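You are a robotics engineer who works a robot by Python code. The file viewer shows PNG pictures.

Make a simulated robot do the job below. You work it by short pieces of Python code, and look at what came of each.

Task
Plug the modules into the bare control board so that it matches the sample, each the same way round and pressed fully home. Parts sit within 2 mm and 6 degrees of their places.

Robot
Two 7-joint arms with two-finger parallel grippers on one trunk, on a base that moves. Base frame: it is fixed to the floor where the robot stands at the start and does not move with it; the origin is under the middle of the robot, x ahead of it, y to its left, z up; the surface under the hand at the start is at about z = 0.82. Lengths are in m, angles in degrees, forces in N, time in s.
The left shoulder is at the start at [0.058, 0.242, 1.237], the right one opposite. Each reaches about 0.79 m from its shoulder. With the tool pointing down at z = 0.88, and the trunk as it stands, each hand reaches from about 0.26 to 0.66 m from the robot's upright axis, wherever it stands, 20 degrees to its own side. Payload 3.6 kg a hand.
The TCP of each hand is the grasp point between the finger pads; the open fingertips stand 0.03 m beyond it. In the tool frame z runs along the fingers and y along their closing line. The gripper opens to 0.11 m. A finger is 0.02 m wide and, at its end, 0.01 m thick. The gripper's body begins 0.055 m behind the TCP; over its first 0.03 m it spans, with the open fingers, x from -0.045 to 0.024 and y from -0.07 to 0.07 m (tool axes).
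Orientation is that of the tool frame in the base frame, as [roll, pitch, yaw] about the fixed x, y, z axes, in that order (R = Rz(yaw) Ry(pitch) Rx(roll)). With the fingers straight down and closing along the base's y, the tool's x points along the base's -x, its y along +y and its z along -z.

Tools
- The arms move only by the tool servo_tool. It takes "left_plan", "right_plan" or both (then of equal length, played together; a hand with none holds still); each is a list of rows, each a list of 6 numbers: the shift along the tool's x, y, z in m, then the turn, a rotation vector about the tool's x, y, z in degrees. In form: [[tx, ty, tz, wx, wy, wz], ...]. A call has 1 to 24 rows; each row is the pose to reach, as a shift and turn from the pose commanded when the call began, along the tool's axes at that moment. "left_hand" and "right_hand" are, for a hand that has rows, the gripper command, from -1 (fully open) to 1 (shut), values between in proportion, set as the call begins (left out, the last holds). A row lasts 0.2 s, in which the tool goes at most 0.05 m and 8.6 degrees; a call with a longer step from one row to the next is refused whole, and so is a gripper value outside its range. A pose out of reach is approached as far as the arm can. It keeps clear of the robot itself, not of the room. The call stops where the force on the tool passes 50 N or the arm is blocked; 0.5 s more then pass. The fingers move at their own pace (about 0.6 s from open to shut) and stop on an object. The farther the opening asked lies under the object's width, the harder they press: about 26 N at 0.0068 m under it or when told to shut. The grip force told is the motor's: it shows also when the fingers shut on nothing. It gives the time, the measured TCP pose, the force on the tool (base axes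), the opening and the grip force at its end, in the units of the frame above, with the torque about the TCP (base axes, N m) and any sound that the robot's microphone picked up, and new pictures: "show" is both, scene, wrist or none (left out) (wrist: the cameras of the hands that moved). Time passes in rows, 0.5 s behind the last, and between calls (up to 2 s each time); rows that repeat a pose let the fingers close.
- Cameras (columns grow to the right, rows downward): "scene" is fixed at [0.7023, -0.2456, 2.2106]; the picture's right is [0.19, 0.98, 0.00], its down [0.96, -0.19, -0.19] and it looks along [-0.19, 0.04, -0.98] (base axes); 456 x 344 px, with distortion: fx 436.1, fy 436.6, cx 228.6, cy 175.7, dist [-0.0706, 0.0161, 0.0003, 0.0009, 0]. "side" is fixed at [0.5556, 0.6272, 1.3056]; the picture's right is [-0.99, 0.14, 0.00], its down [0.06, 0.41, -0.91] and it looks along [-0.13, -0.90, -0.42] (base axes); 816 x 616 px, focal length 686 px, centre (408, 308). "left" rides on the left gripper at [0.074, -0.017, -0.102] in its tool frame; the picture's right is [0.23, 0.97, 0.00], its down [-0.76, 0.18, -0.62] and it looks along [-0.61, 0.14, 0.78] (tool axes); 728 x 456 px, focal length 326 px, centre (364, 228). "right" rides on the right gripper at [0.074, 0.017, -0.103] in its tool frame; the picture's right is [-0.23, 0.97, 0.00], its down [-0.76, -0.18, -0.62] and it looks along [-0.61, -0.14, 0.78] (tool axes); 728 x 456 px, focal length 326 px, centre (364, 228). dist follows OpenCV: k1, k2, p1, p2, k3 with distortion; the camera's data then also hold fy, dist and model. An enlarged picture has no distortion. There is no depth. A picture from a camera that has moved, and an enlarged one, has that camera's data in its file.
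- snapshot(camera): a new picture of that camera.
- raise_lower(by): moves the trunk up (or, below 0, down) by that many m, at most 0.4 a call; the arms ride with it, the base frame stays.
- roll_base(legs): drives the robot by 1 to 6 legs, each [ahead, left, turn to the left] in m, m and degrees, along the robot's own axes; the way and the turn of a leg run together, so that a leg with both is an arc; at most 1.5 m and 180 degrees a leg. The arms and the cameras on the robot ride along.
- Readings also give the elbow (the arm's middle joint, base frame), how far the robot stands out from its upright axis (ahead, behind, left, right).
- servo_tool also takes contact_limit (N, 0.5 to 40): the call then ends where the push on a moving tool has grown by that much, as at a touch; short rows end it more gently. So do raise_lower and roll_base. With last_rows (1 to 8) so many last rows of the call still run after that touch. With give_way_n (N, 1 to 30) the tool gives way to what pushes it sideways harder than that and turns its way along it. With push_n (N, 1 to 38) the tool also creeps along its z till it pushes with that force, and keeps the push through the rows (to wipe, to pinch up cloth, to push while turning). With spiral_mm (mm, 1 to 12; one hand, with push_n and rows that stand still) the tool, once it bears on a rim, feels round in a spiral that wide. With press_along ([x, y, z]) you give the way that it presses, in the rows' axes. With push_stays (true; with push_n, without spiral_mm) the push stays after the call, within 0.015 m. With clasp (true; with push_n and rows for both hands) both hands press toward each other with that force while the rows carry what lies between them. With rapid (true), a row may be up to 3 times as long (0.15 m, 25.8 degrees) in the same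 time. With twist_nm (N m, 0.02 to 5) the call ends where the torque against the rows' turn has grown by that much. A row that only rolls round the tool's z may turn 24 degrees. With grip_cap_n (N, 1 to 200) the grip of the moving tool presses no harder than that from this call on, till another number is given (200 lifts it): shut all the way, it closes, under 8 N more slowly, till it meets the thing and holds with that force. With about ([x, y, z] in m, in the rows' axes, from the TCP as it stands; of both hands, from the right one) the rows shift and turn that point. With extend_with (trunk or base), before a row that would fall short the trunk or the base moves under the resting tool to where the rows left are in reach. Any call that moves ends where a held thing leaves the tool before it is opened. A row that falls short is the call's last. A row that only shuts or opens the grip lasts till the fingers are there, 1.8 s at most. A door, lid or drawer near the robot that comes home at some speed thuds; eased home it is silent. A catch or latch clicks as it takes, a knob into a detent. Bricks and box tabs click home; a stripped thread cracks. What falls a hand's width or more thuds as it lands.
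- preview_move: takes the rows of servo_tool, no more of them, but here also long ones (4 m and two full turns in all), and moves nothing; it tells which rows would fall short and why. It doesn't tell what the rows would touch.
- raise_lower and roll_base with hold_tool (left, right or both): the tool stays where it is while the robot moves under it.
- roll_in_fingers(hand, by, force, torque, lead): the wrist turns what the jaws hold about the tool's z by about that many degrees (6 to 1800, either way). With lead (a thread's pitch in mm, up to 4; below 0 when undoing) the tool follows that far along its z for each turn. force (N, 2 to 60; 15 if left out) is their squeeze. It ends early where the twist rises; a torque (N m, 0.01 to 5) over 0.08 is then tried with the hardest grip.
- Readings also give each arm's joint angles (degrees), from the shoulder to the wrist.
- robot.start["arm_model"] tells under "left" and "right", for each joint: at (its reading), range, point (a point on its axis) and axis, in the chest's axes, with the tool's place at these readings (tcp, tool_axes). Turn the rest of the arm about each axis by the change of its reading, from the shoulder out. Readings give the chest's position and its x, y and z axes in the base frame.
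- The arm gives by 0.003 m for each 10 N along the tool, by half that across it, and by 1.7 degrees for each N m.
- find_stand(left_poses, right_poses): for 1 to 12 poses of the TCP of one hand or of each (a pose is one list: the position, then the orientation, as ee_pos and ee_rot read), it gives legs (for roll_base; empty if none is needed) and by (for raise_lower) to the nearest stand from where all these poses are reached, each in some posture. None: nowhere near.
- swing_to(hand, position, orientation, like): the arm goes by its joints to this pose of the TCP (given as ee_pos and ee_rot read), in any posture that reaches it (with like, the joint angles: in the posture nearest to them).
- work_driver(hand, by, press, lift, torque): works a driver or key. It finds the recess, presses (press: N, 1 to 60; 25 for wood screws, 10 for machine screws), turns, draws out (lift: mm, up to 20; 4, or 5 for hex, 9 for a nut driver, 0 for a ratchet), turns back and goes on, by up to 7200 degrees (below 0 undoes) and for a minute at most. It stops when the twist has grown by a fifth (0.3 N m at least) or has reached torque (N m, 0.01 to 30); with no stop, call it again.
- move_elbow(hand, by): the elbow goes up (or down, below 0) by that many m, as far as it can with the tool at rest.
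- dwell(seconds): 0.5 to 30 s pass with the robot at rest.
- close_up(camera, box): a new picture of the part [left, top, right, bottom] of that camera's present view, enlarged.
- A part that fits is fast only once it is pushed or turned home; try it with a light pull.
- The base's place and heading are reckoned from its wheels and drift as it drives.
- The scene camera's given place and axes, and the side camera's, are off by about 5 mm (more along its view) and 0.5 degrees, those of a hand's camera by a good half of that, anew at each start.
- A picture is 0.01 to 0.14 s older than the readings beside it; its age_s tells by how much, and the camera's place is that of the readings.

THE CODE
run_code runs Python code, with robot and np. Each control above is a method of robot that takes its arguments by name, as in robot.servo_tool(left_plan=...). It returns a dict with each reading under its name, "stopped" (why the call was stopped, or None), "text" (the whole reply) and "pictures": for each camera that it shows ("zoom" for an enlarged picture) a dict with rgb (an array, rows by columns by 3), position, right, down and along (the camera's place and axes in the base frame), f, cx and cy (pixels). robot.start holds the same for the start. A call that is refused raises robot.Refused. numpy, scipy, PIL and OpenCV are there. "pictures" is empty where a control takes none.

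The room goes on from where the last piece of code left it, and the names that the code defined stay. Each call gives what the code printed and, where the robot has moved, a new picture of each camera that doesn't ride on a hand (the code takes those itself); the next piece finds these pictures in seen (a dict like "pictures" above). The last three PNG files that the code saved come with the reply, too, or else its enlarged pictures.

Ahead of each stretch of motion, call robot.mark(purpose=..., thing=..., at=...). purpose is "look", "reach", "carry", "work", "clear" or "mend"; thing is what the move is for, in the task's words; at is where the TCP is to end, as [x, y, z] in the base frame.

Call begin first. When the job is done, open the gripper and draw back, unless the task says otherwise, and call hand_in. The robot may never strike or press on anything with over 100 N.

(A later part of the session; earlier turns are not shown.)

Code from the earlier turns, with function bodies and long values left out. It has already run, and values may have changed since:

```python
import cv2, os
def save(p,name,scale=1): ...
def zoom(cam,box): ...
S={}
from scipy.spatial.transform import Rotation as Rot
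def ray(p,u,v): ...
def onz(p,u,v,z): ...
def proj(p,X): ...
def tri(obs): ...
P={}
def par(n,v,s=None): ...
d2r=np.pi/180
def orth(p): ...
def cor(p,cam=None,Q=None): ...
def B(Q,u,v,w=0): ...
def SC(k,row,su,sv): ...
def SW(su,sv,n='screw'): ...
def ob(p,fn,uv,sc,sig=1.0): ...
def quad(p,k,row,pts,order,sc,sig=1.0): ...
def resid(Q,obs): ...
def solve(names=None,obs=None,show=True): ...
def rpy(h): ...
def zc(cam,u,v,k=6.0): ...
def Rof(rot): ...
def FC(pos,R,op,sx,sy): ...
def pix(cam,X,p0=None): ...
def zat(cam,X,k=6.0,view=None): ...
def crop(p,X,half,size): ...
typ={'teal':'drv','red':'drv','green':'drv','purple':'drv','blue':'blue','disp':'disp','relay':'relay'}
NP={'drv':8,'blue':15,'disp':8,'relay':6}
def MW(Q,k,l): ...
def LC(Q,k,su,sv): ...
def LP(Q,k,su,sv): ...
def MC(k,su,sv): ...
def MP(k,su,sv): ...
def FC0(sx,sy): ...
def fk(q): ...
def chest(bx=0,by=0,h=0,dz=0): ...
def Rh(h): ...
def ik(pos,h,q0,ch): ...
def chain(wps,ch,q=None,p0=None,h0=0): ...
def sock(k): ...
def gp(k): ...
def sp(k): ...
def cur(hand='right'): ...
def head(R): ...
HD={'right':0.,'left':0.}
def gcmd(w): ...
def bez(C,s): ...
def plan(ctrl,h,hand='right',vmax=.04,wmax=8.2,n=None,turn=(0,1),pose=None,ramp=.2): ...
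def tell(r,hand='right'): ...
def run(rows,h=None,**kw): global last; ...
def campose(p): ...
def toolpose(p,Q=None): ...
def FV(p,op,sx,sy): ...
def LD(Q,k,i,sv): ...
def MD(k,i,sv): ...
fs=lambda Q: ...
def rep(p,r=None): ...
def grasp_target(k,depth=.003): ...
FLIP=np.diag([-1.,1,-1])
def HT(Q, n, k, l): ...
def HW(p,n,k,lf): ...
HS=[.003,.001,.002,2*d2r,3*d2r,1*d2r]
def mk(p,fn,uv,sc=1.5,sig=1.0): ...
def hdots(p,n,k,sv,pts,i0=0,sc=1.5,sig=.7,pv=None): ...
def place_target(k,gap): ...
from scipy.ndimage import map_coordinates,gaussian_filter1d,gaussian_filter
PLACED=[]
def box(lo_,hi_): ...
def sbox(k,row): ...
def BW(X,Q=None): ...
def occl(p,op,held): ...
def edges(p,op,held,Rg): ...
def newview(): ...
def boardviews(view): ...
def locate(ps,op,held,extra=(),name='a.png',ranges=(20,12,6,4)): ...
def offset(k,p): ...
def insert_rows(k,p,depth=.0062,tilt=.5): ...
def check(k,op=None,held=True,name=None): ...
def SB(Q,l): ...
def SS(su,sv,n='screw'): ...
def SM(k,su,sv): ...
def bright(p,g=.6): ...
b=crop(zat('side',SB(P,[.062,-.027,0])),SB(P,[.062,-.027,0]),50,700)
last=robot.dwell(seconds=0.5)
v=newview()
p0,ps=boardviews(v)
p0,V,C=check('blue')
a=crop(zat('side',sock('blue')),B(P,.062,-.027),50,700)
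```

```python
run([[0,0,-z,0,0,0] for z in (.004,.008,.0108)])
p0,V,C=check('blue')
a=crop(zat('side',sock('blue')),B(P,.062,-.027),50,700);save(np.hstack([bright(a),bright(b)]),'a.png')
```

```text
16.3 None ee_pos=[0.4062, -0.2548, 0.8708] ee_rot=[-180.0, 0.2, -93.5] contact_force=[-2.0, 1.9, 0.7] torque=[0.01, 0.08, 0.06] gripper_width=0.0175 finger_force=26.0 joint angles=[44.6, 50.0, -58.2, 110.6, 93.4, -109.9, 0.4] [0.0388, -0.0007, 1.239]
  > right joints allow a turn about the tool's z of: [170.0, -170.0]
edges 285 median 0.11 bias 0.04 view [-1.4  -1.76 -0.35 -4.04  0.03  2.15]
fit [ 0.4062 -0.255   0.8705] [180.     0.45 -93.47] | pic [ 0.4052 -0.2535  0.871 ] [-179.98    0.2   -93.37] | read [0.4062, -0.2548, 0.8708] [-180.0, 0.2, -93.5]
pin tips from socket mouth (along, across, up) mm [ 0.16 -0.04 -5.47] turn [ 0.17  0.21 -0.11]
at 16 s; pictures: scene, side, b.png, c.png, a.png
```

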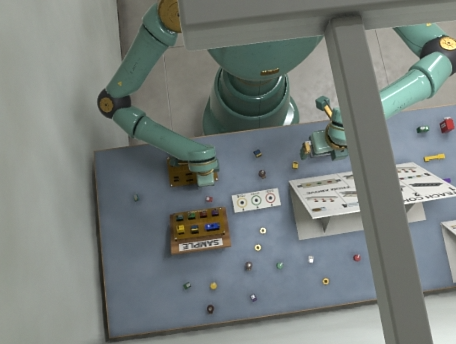

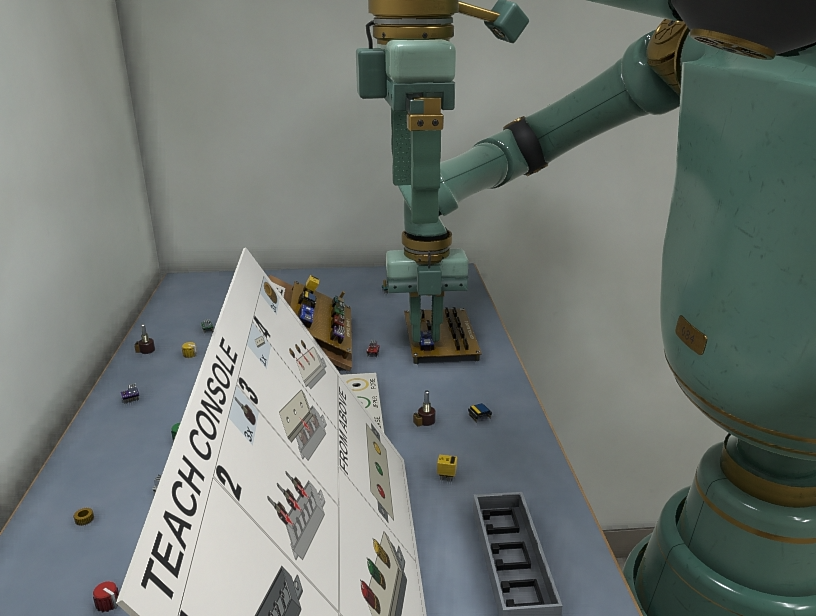

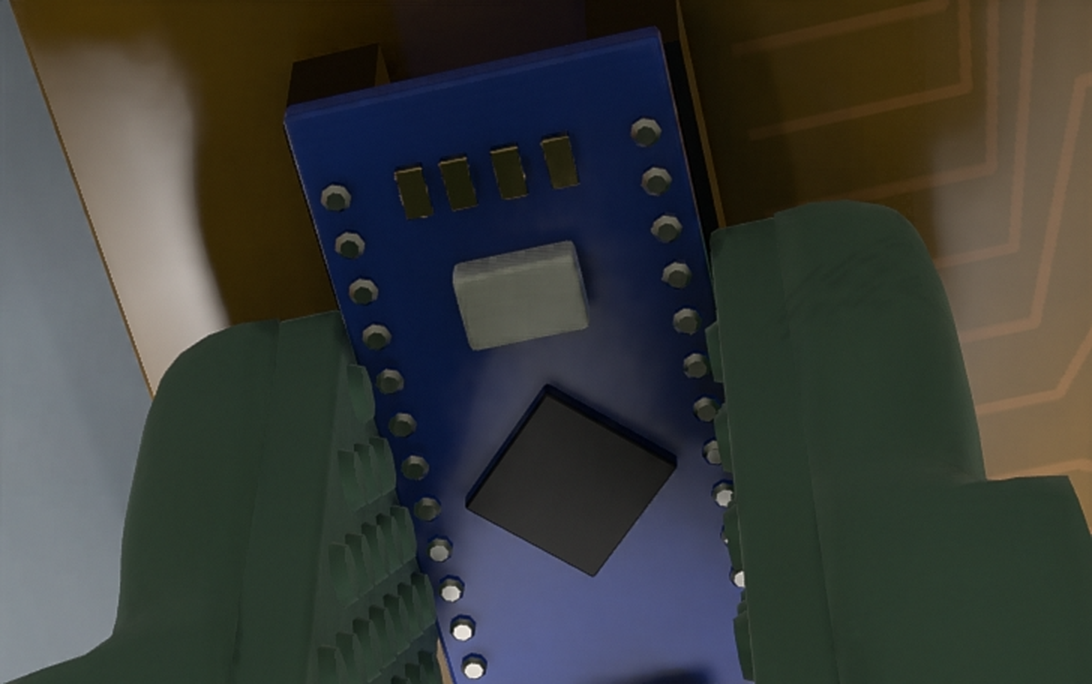

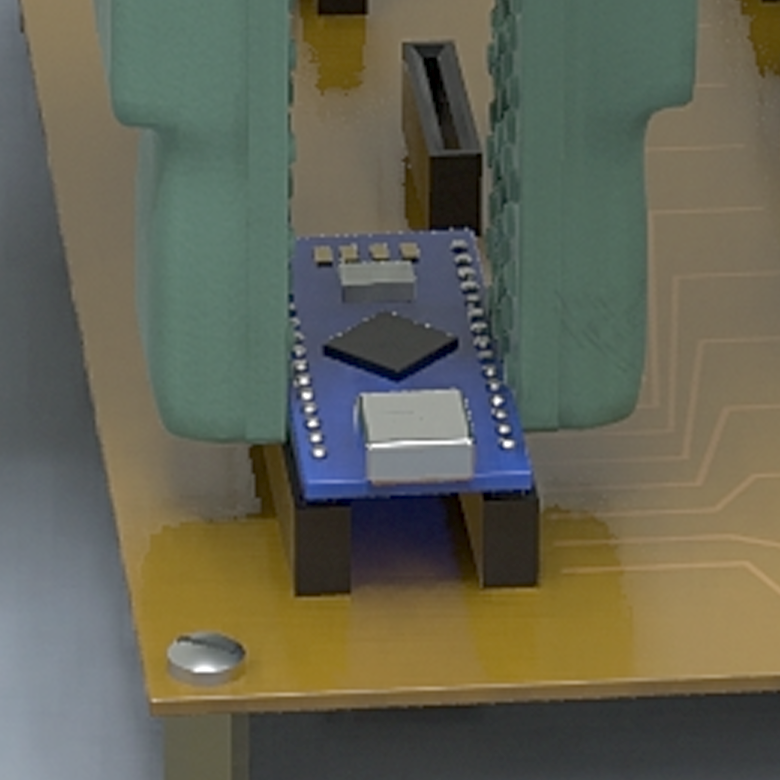

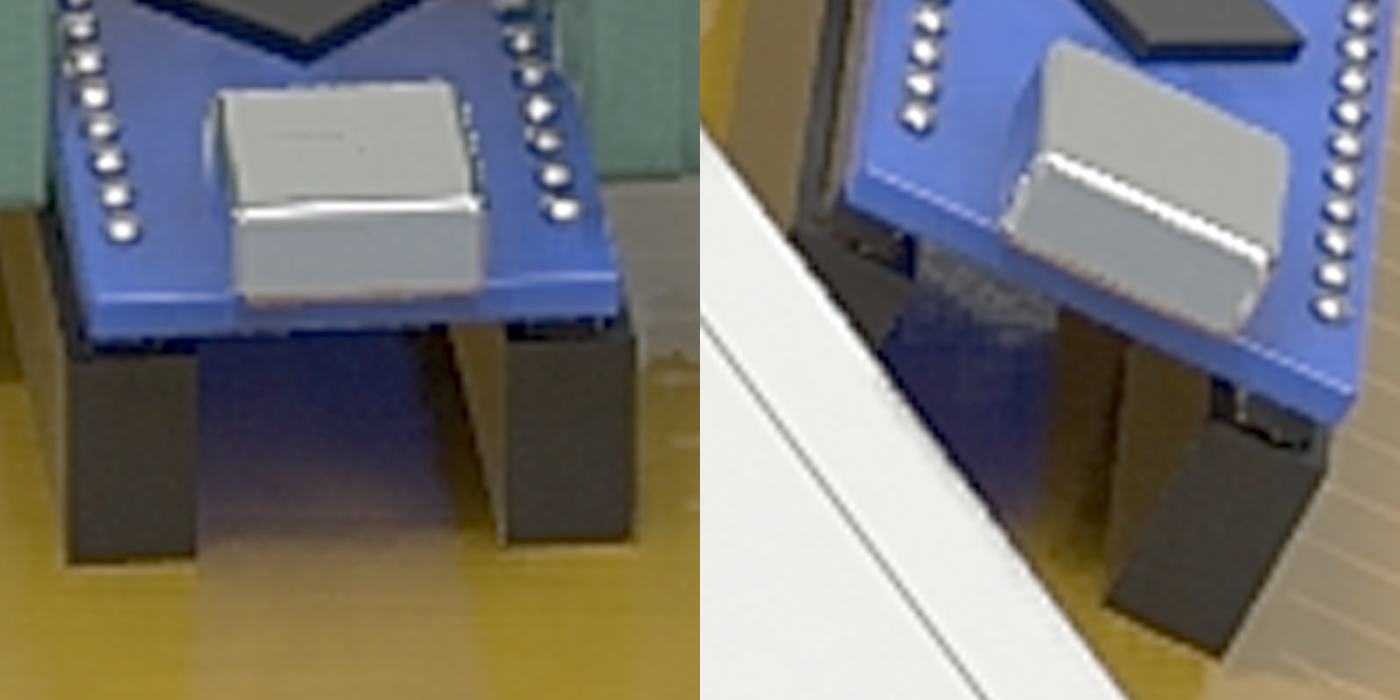

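```python
run([[0,0,-z,0,0,0] for z in (.001,.0018)])
p0,V,C=check('blue')
a=crop(zat('side',sock('blue')),B(P,.062,-.027),50,700);save(np.hstack([bright(a),bright(b)]),'a.png')
```

```text
16.8 None ee_pos=[0.4062, -0.2548, 0.8711] ee_rot=[-180.0, 0.2, -93.6] contact_force=[-0.8, 0.5, -1.4] torque=[0.0, 0.06, -0.03] gripper_width=0.0175 finger_force=25.8 joint angles=[44.6, 50.1, -58.2, 110.7, 93.4, -109.9, 0.5] [0.039, -0.0008, 1.2391]
  > right joints allow a turn about the tool's z of: [170.0, -170.0]
edges 282 median 0.11 bias 0.04 view [-1.48 -1.86 -0.27 -3.95  0.53  2.47]
fit [ 0.4062 -0.2551  0.8707] [179.95   0.48 -93.49] | pic [ 0.4052 -0.2535  0.8713] [-179.99    0.24  -93.39] | read [0.4062, -0.2548, 0.8711] [-180.0, 0.2, -93.6]
pin tips from socket mouth (along, across, up) mm [ 0.11 -0.04 -5.26] turn [ 0.21  0.17 -0.13]
at 17 s; pictures: scene, side, b.png, c.png, a.png
```

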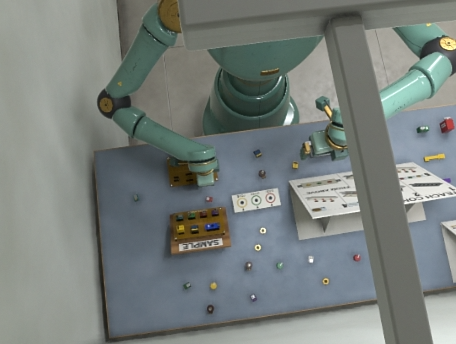

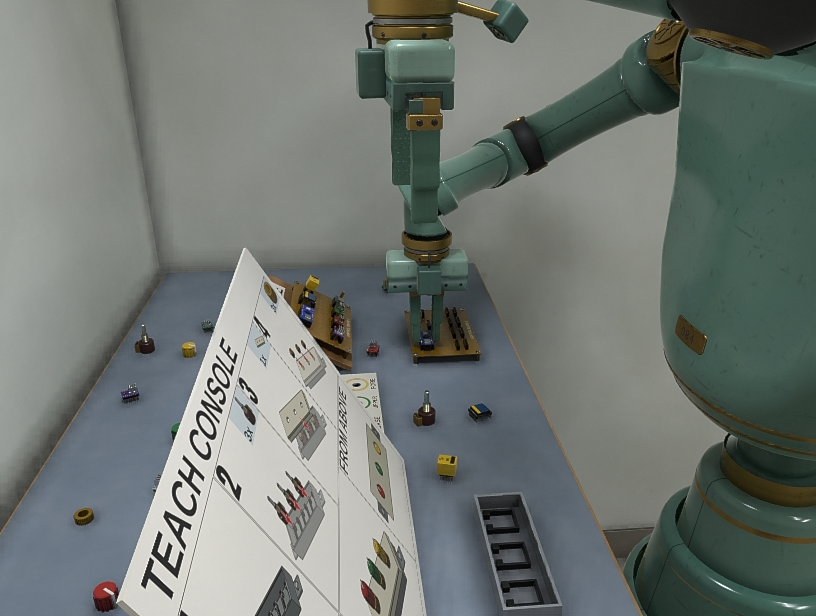

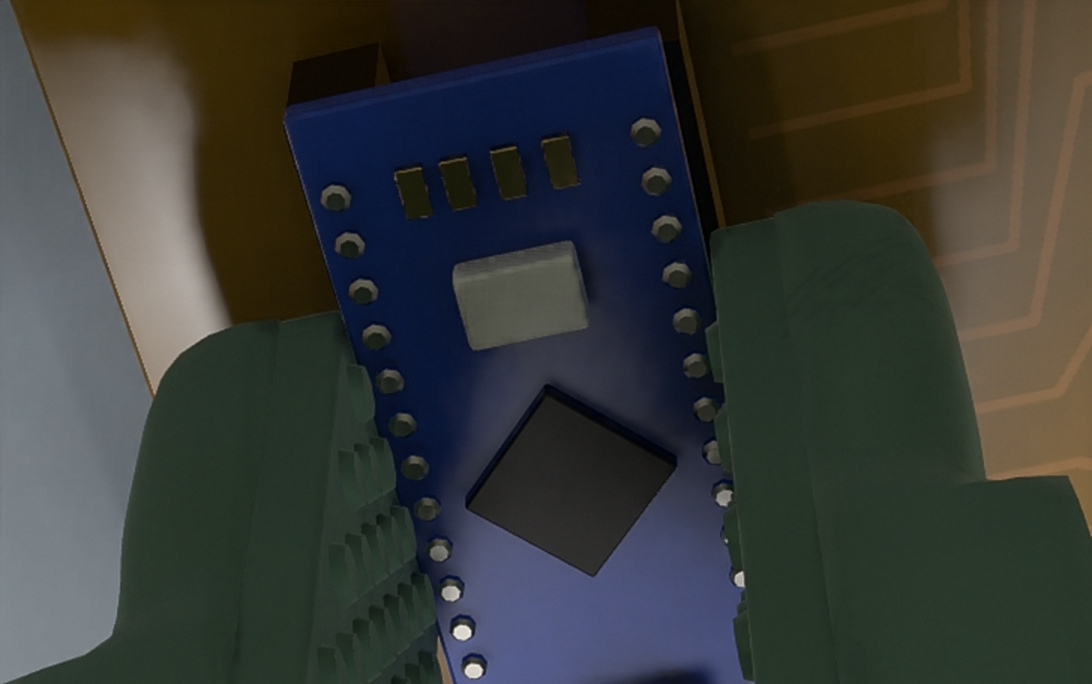

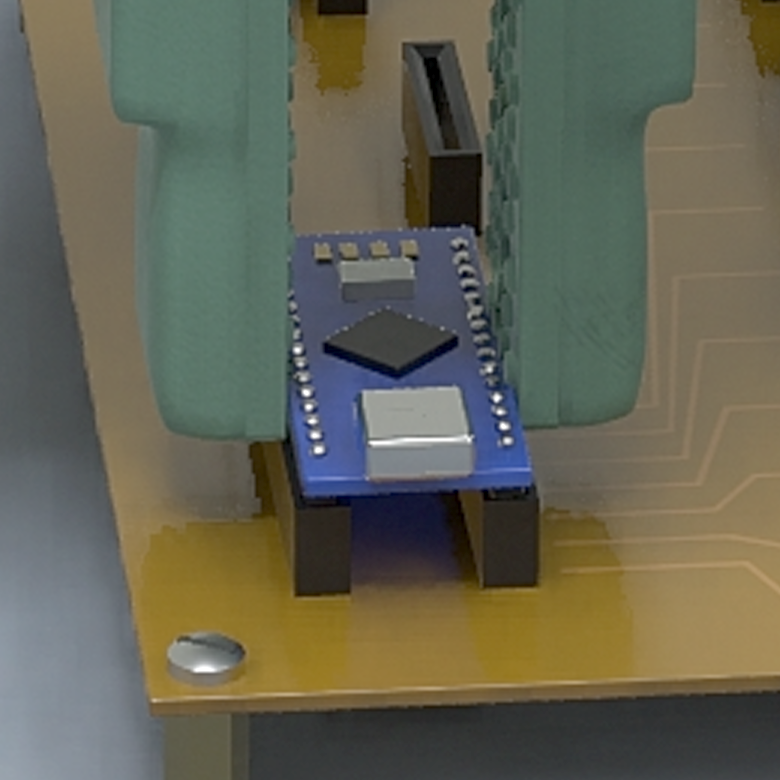

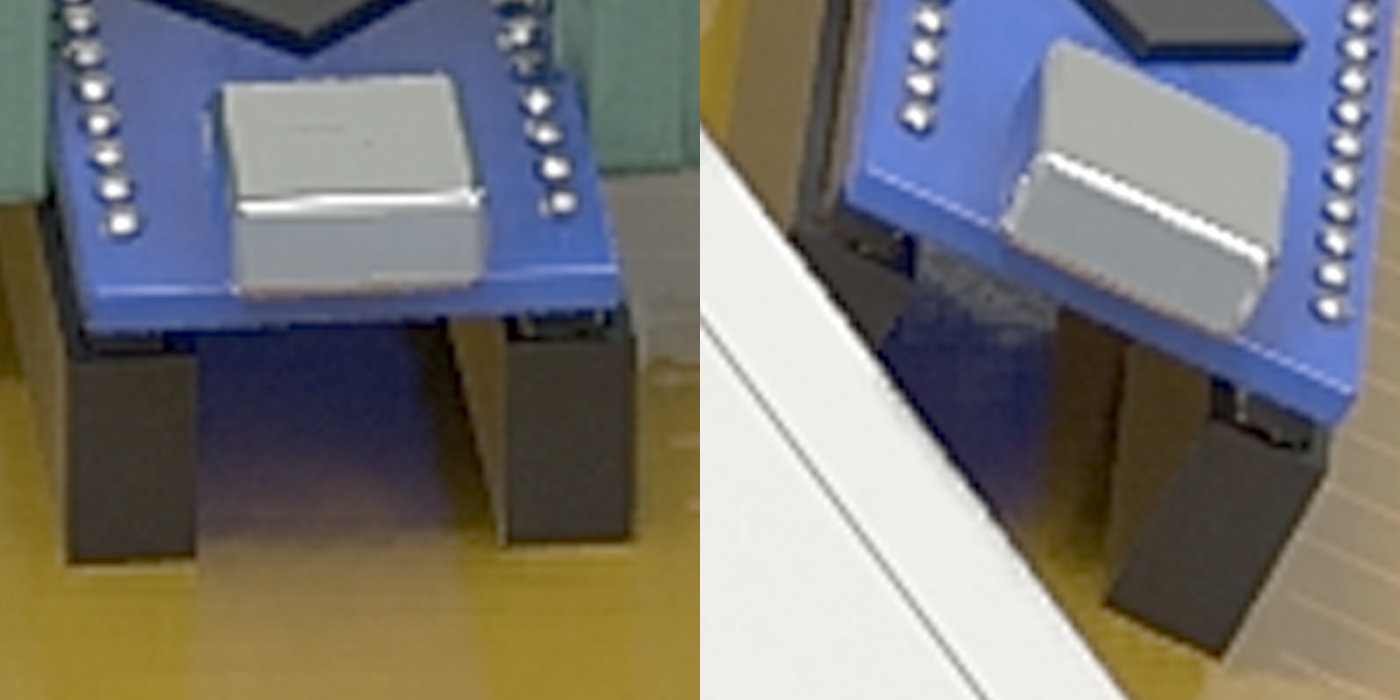

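```python
robot.mark(purpose='clear',thing='blue module',at=[0.406,-0.255,0.872])
run([[0.]*6],right_hand=gcmd(.04))
p0,V,C=check('blue',held=False)
a=crop(zat('side',sock('blue')),B(P,.062,-.027),50,700);save(np.hstack([bright(a),bright(b)]),'a.png')
```

```text
18.0 None ee_pos=[0.4069, -0.2558, 0.8746] ee_rot=[179.9, 0.2, -93.6] contact_force=[0.4, 0.0, 0.8] torque=[-0.03, 0.04, 0.02] gripper_width=0.0403 finger_force=0.1 joint angles=[44.9, 50.2, -58.2, 110.8, 93.9, -110.2, 0.7] [0.0387, -0.0007, 1.2393]
  > right joints allow a turn about the tool's z of: [170.0, -170.0]
edges 339 median 0.21 bias 0.13 view [-1.59 -0.85  0.68 -2.29  3.01  1.71]
fit [ 0.4066 -0.2552  0.8733] [179.84   0.42 -93.47] | pic [ 0.4054 -0.2548  0.8742] [-180.      0.25  -93.5 ] | read [0.4069, -0.2558, 0.8746] [179.9, 0.2, -93.6]
at 18 s; pictures: scene, side, b.png, c.png, a.png
```

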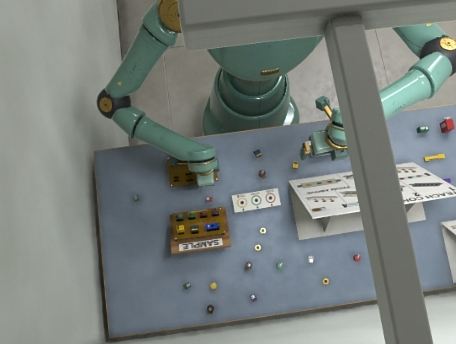

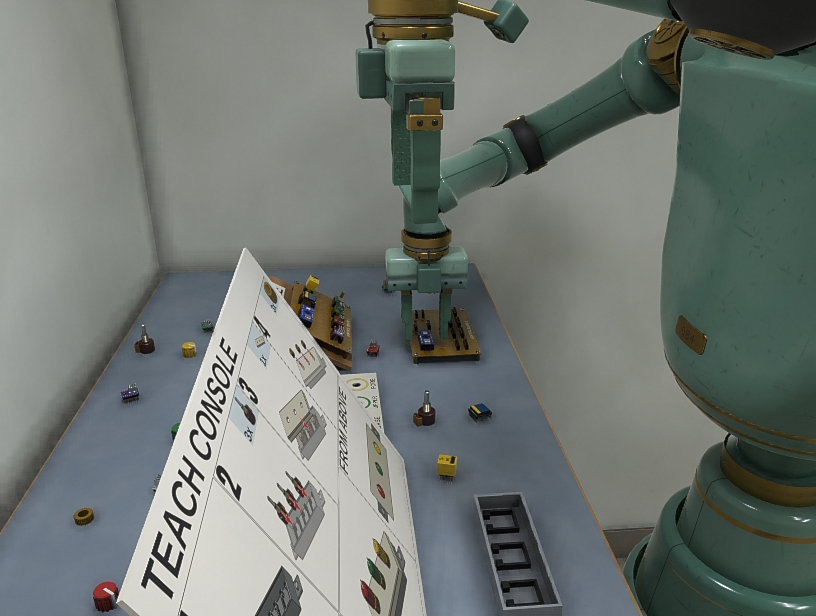

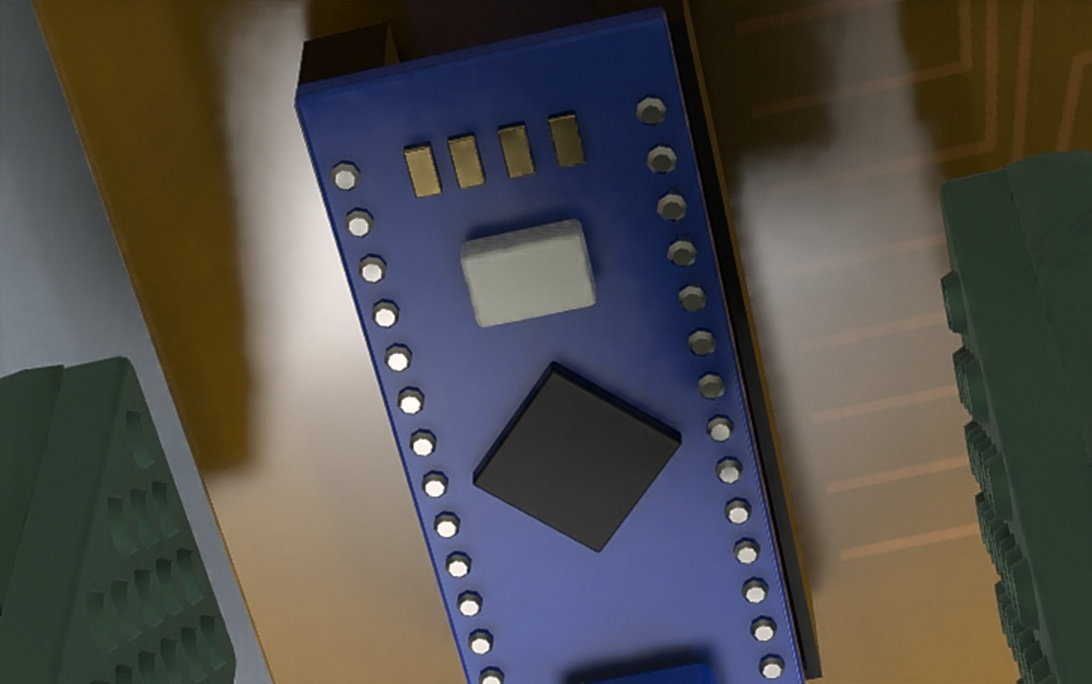

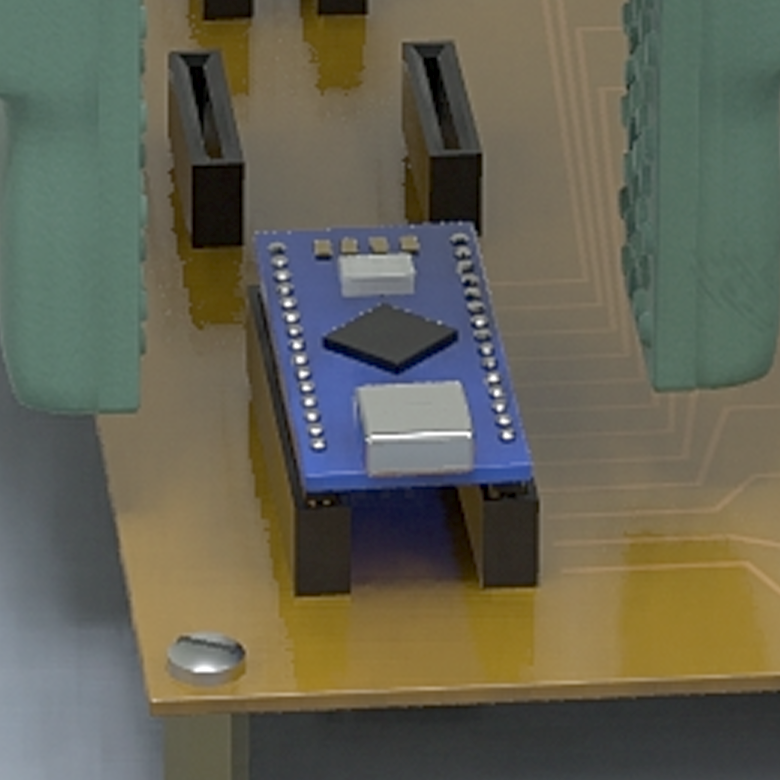

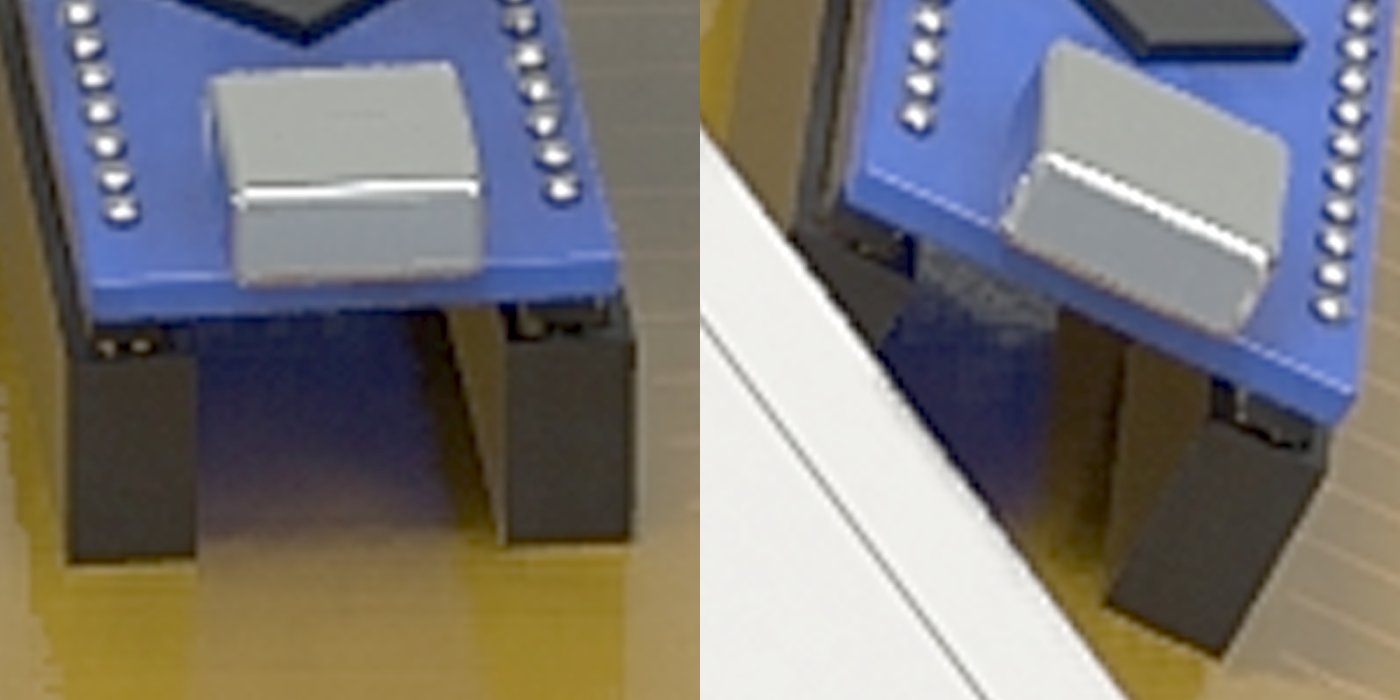

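```python
PLACED.append('blue')
def pose_now(p): return toolpose(p)
k='disp';g=grasp_target(k,.0025);hov=g+[0,0,.02];h=P['m_'+k][2]/d2r;t,R=toolpose(p0)
rows=plan([t+[0,0,.05],hov+[0,0,.05],hov],h,pose=(t,R),vmax=.03,turn=(.15,.9));print(plan.pts)
rows.append(rows[-1]);rows[-2]=list((np.array(rows[-3])*.25+np.array(rows[-1])*.75))
lrows=plan([np.array([0.40,0.24,1.17])],15,hand='left',n=len(rows))
print(robot.preview_move(right_plan=rows,left_plan=lrows)['text'])
robot.mark(purpose='reach',thing='display module',at=[float(v) for v in g])
run(rows,h,left_plan=lrows,right_hand=gcmd(.036));HD['left']=15
v=newview();V=zat('right',MW(P,k,[0,0,.01]),view=v);save(bright(V,.7),'a.png',1.5)
```

```text
[[  0.4062  -0.2535   0.8814  86.5278]
 [  0.4024  -0.2364   0.8977  87.894 ]
 [  0.3963  -0.209    0.9072  91.4172]
 [  0.3899  -0.1803   0.9114  94.4467]
 [  0.3835  -0.1513   0.9118  97.3527]
 [  0.3771  -0.1225   0.9085 100.3868]
 [  0.371   -0.0949   0.8997 103.9252]
 [  0.3671  -0.0775   0.8838 106.6812]
 [  0.3667  -0.0758   0.8758 106.6812]]
every row is in reach
20.5 None ee_pos=[0.3629, -0.0752, 0.8762] ee_rot=[-179.8, 0.0, -73.6] contact_force=[0.6, 0.3, -0.8] torque=[-0.01, 0.01, -0.02] gripper_width=0.0362 finger_force=0.1 joint angles=[51.8, 25.1, -72.8, 110.8, 93.9, -123.0, 12.4] [0.0388, 0.0002, 1.2398]
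  > left joints allow a turn about the tool's z of: [310.0, -80.0]
  > right joints allow a turn about the tool's z of: [160.0, -180.0]
at 20 s; pictures: scene, side, a.png
```

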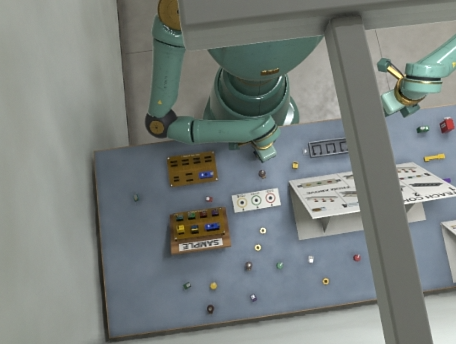

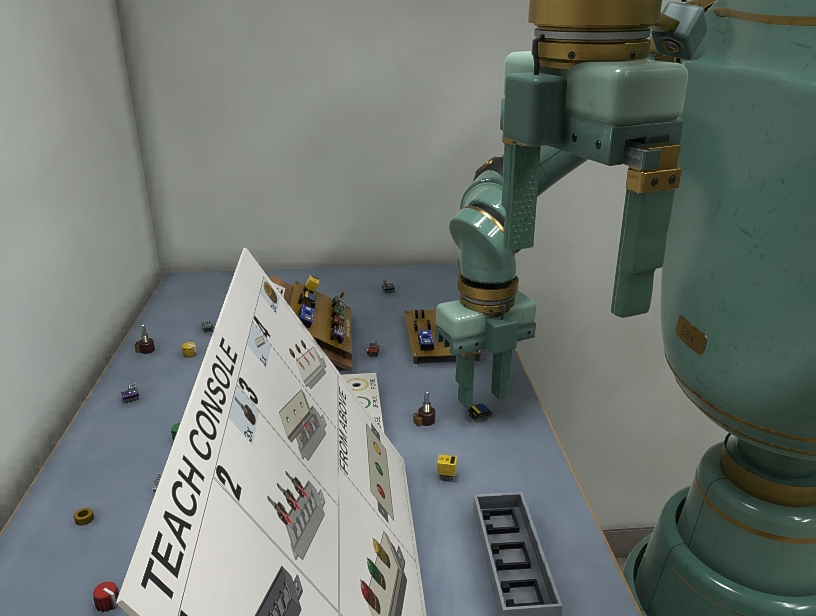

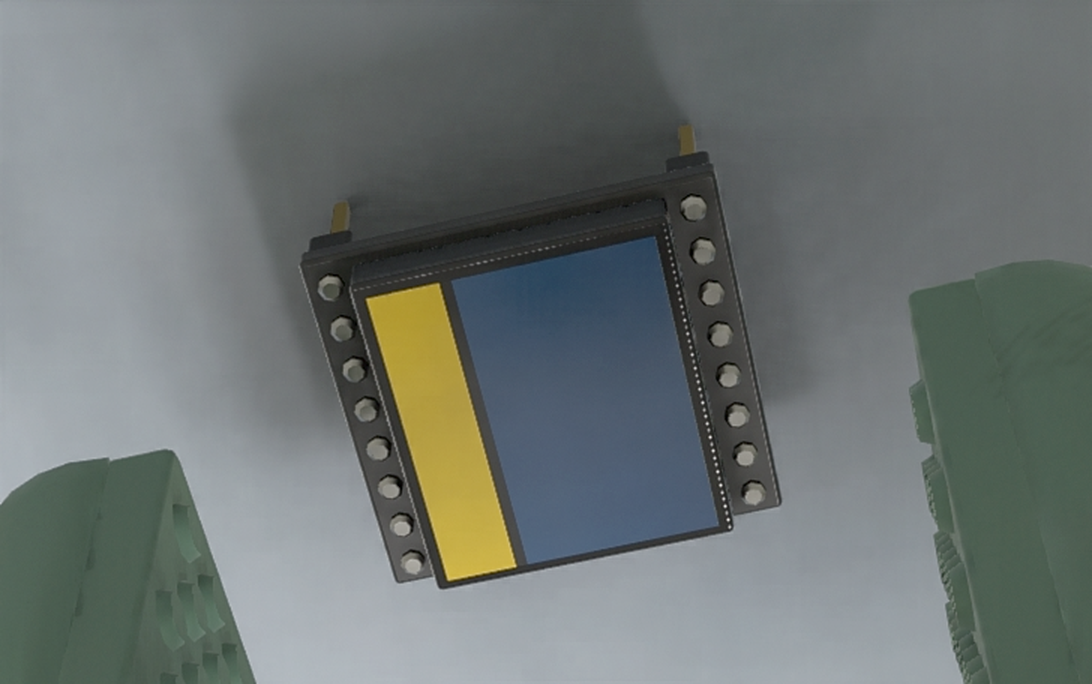

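```python
def wdots(p,k,sv,pts,i0=0,sig=.7): return [mk(p,MD(k,i,sv),uv,1.5,sig) for i,uv in enumerate(pts,i0) if uv is not None]
def intool(k,p):
    t,R=toolpose(p);x=R.T@(MW(P,k,[0,0,P['d_'+typ[k]][2]])-t);Rm=R.T@Rot.from_euler('z',P['m_'+k][2]).as_matrix()@FLIP
    w=Rot.from_matrix(Rm).as_rotvec();print('module top in tool mm',(x*1000).round(2),np.degrees(w).round(2));return np.r_[x,w]
o=wdots(V,k,-1,[(330,289),(342,330),(354,371),(366,411),(378,450),(389,488),(401,526),(412,564)])+wdots(V,k,1,[(694,209),(703,252),(712,294),(720,336),(729,376),(737,416),(746,455),(754,494)])
o+=[mk(V,MC(k,*s),uv) for s,uv in[((-1,-1),(300,265)),((-1,1),(714,175)),((1,1),(782,505)),((1,-1),(396,583))]]+[mk(V,MP(k,-1,-1),(341,205),1.5,2),mk(V,MP(k,-1,1),(686,129),1.5,2)]
par('d_disp',P['d_disp'],[.0003,.0003,.0002]);par('dot',P['dot'],.00015)
solve([v,'d_disp','dot'],o);rep(V);intool(k,V)
REF={k:V}
def feats(k):
    t=typ[k]
    if t=='relay': return FEAT_RELAY
    return [LD(P,k,i,sv)-[0,0,.0004] for sv in(-1,1) for i in range(NP[t])]+[LC(P,k,su,sv) for su in(-1,1) for sv in(-1,1)]+[LP(P,k,-1,sv) for sv in(-1,1)]+EXTRA.get(k,[])
EXTRA={}
def patch(p,T,l,half,res):
    n=int(round(half/res));a=np.arange(-n,n+1)*res;U,W=np.meshgrid(a,a)
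    X=np.c_[U.ravel()+l[0],W.ravel()+l[1],np.full(U.size,l[2])]@T[1].T+T[0];uv=proj(cor(p),X)-.5
    if 'G' not in p:
        im=np.sqrt(p['rgb'].astype(float)+4);p['G']=np.sqrt(np.sqrt(sum(gaussian_filter(im[...,c],1.0,order=o)**2 for c in range(3) for o in[(0,1),(1,0)]))+.05)
    return map_coordinates(p['G'],[uv[:,1],uv[:,0]],order=1,mode='nearest').reshape(U.shape).astype(np.float32)
def Theld(p,k):
    t,R=toolpose(p);n='h_'+k;return t+R@HT(P,n,k,[0,0,0]),R@cv2.Rodrigues(P[n][3:].copy())[0]@FLIP
def ncc(a,b,res):
    m=cv2.matchTemplate(a,b,cv2.TM_CCOEFF_NORMED);j,i=np.unravel_index(m.argmax(),m.shape);c=m.shape[0]//2
    if min(i,j)<1 or max(i,j)>m.shape[0]-2: return np.zeros(3),0
    sub=lambda x:.5*(x[0]-x[2])/(x[0]-2*x[1]+x[2])
    return np.array([i-c+sub(m[j,i-1:i+2]),j-c+sub(m[j-1:j+2,i]),0])*res,m.max()
def fmask(p,op):
    m=np.zeros(p['rgb'].shape[:2],np.uint8);t,R=toolpose(p)
    for s in(-1,1): cv2.fillConvexPoly(m,cv2.convexHull(proj(cor(p),box([-.0097,s*(op/2+.0002),-.05],[.0097,s*(op/2+.012),.03])@R.T+t).astype(np.int32)),1)
    return cv2.dilate(m,np.ones((25,25),np.uint8))
def track(k,p,op,name='a.png'):
    n='h_'+k;ref=REF[k];Tr=(MW(P,k,[0,0,0]),Rot.from_euler('z',P['m_'+k][2]).as_matrix());d=P['d_'+typ[k]]
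    l=np.array([-d[0]/2+.005,0,d[2]]);hf=d[1]/2-.001
    s,q=ncc(patch(p,Theld(p,k),l,hf+.004,1e-4),patch(ref,Tr,l,hf,1e-4),1e-4);P[n][:3]+=FLIP@s;m=fmask(p,op)
    for it in range(2):
        o=[];T=Theld(p,k)
        for l in feats(k):
            u=proj(cor(p),T[0]+T[1]@l)[0]
            if not(15<u[0]<713 and 15<u[1]<441) or m[int(u[1]),int(u[0])]: continue
            s,q2=ncc(patch(p,T,l,.0019,5e-5),patch(ref,Tr,l,.0011,5e-5),5e-5)
            if q2>.5: o.append((p,HW(p,n,k,lambda Q,l=l:l),proj(cor(p),T[0]+T[1]@(l+s))[0],.4))
        solve([n],o,show=it==1)
    print('coarse',round(float(q),2),'points',len(o))
    if name:
        im=cv2.resize(bright(p,.7),None,fx=1.5,fy=1.5)
        for l in feats(k):
            T=Theld(p,k);u=proj(cor(p),T[0]+T[1]@l)[0]*1.5;cv2.circle(im,(int(u[0]),int(u[1])),2,(255,0,0),-1)
        save(im,name)
def ease(rowsN,fr): return [[float(x*f) for x in rowsN] for f in fr]
def descend(k,V,depth=.0025):
    g=grasp_target(k,depth);h=P['m_'+k][2]/d2r;h+=360*round((HD['right']-h)/360)
    e=plan([g],h,pose=toolpose(V),n=3)[-1];print(np.array(e))
    rows=[[float(x) for x in np.array(e)*[a,a,b,a,a,a]] for a,b in zip([.5,.9,1,1,1],[.25,.62,.86,.96,1])]
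    run(rows,h);v=newview();W=zc('right',366,172);W['view']=v
    par('h_'+k,[0,0,.03-depth,0,0,0],[.003,.003,.003,.4*d2r,.4*d2r,2*d2r]);track(k,W,last['right_gripper_width']);return W
W=descend(k,V)
```

```text
rms 0.5 max 1.16 17
v22 [-0.34 -3.34  1.65 -2.22  1.55  0.28] +- [0.47 0.54 0.27 3.01 2.69 1.41]
d_disp [20.55 23.12  9.96] +- [0.1  0.09 0.18]
dot [0.74] +- [0.09]
fit [ 0.3651 -0.0754  0.8741] [-179.88    0.07  -73.35] | pic [ 0.3649 -0.0741  0.8773] [-179.83   -0.07  -73.4 ] | read [0.3629, -0.0752, 0.8762] [-179.8, 0.0, -73.6]
module top in tool mm [ 0.92 -1.36 45.6 ] [-0.12  0.07 -0.04]
[ 0.0009 -0.0014  0.0181 -0.1218  0.0707 -0.0358]
21.6 None ee_pos=[0.3683, -0.0755, 0.8579] ee_rot=[-179.8, 0.0, -73.6] contact_force=[0.8, 0.0, -0.5] torque=[-0.02, 0.01, 0.03] gripper_width=0.0362 finger_force=0.1 joint angles=[49.6, 24.7, -72.5, 108.2, 90.0, -120.3, 8.7] [0.0388, 0.0002, 1.2398]
  > right joints allow a turn about the tool's z of: [160.0, -180.0]
rms 0.59 max 2.5 17
rms 0.57 max 2.37 17
h_disp [-0.55  1.2  28.06 -3.53 -0.68 -2.13] +- [0.04 0.01 0.08 1.82 1.88 0.94]
coarse 0.87 points 22
at 22 s; pictures: scene, side, a.png
```

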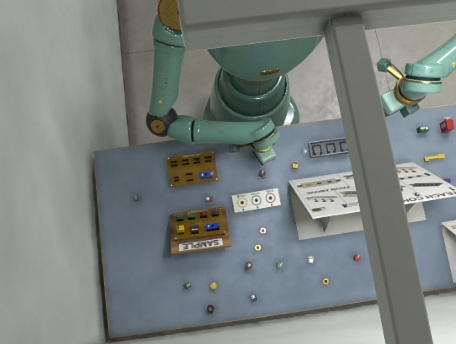

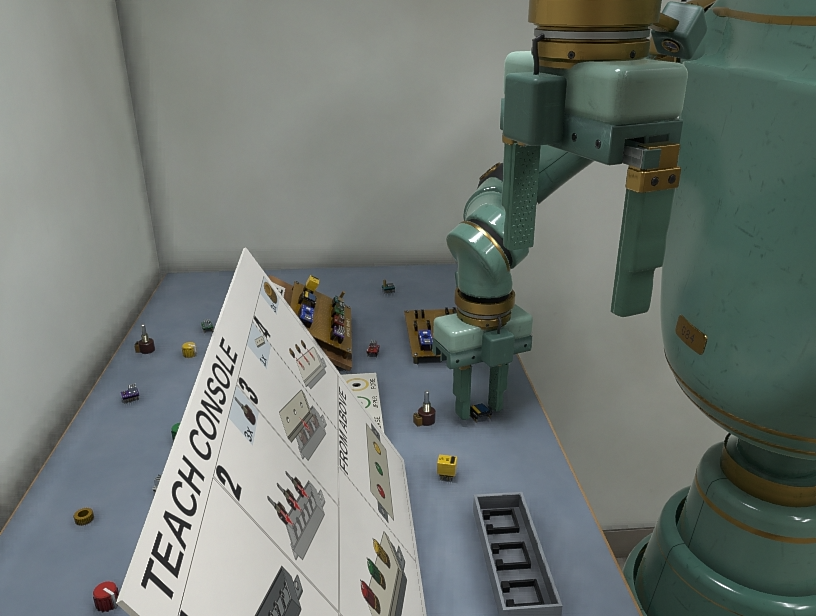

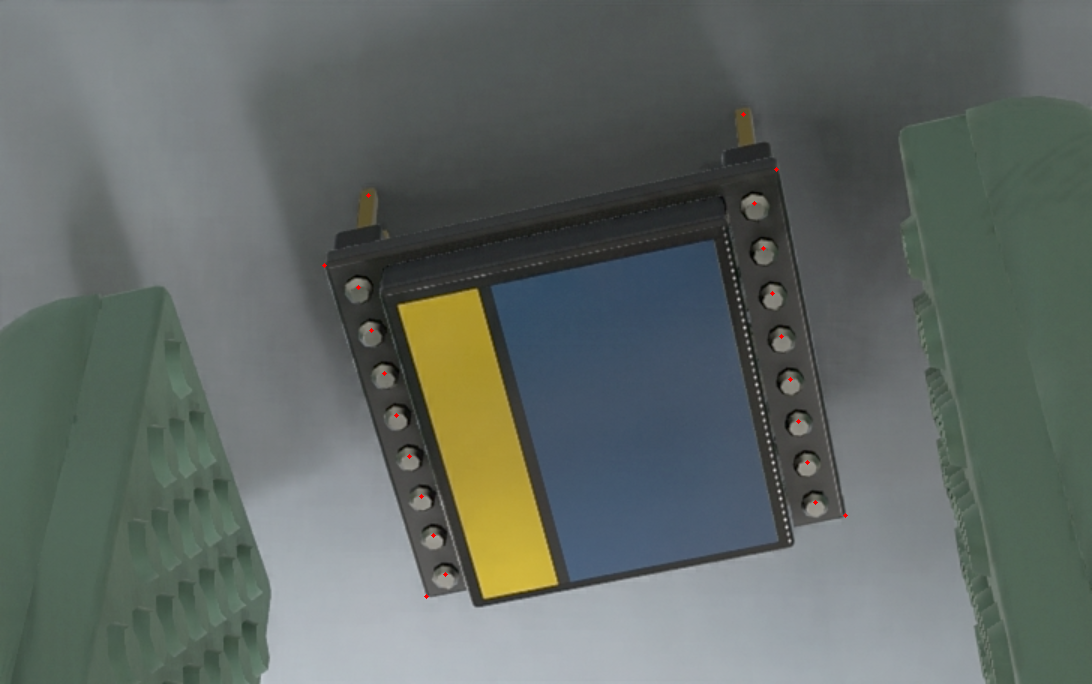

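```python
def shut(k,shift=(0,0,0)):
    run([[*map(float,shift),0,0,0]]*(3 if any(shift) else 1),right_hand=1.0)
    v=newview();W=zc('right',366,172);W['view']=v
    par('h_'+k,[P['h_'+k][0],0,P['h_'+k][2],0,0,0],HS);track(k,W,last['right_gripper_width']);return W
W=shut(k,(0,.0006,.0005))
```

```text
22.6 None ee_pos=[0.3677, -0.0763, 0.8587] ee_rot=[-179.8, 0.0, -73.6] contact_force=[-0.7, 0.5, -0.2] torque=[0.01, -0.01, -0.01] gripper_width=0.0225 finger_force=26.4 joint angles=[49.5, 24.8, -72.6, 108.3, 89.9, -120.3, 8.7] [0.0388, 0.0002, 1.2398]
  > right joints allow a turn about the tool's z of: [160.0, -180.0]
rms 0.21 max 0.35 4
rms 0.19 max 0.29 1
h_disp [ -0.41  -0.04  26.24 -39.55  -0.96  -0.16] +- [0.18 0.03 0.36 3.56 4.44 2.96]
coarse 0.73 points 4
at 23 s; pictures: scene, side, a.png
```

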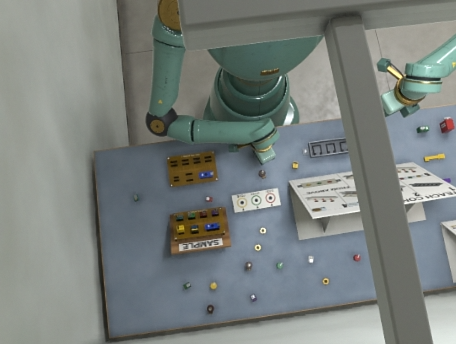

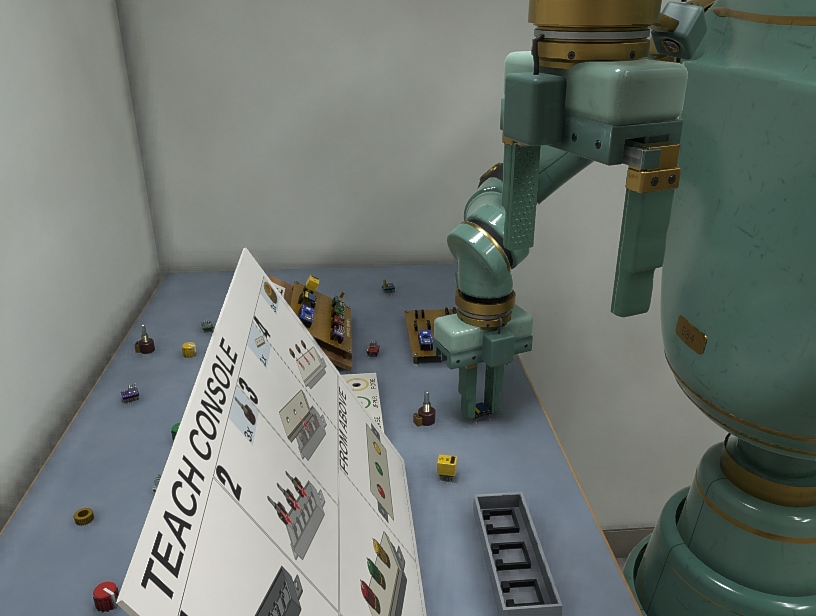

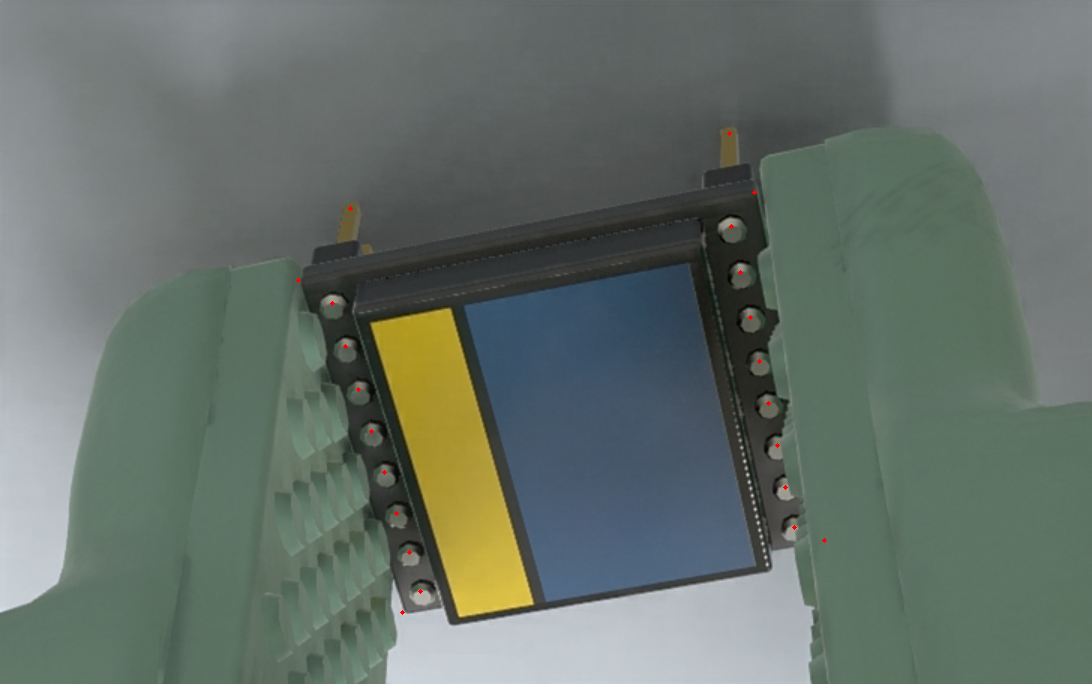

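```python
def fmask(p,op):
    m=np.zeros(p['rgb'].shape[:2],np.uint8);t,R=toolpose(p)
    for s in(-1,1): cv2.fillConvexPoly(m,cv2.convexHull(proj(cor(p),box([-.0097,s*(op/2+.0002),-.05],[.0097,s*(op/2+.012),.03])@R.T+t).astype(np.int32)),1)
    return cv2.dilate(m,np.ones((11,11),np.uint8))
track(k,W,.0225)
save(bright(crop(zat('side',MW(P,k,[0,0,.008])),MW(P,k,[0,0,.008]),130,780)),'b.png');save(bright(crop(S['disp'],MW(P,k,[0,0,.008]),130,780)),'c.png')
```

```text
rms 0.35 max 0.66 5
rms 0.45 max 1.05 0
h_disp [ -0.45  -0.03  26.29 -38.58   0.79  -1.  ] +- [0.08 0.02 0.15 2.85 2.88 1.63]
coarse 0.82 points 10
at 23 s; pictures: a.png, b.png, c.png
```

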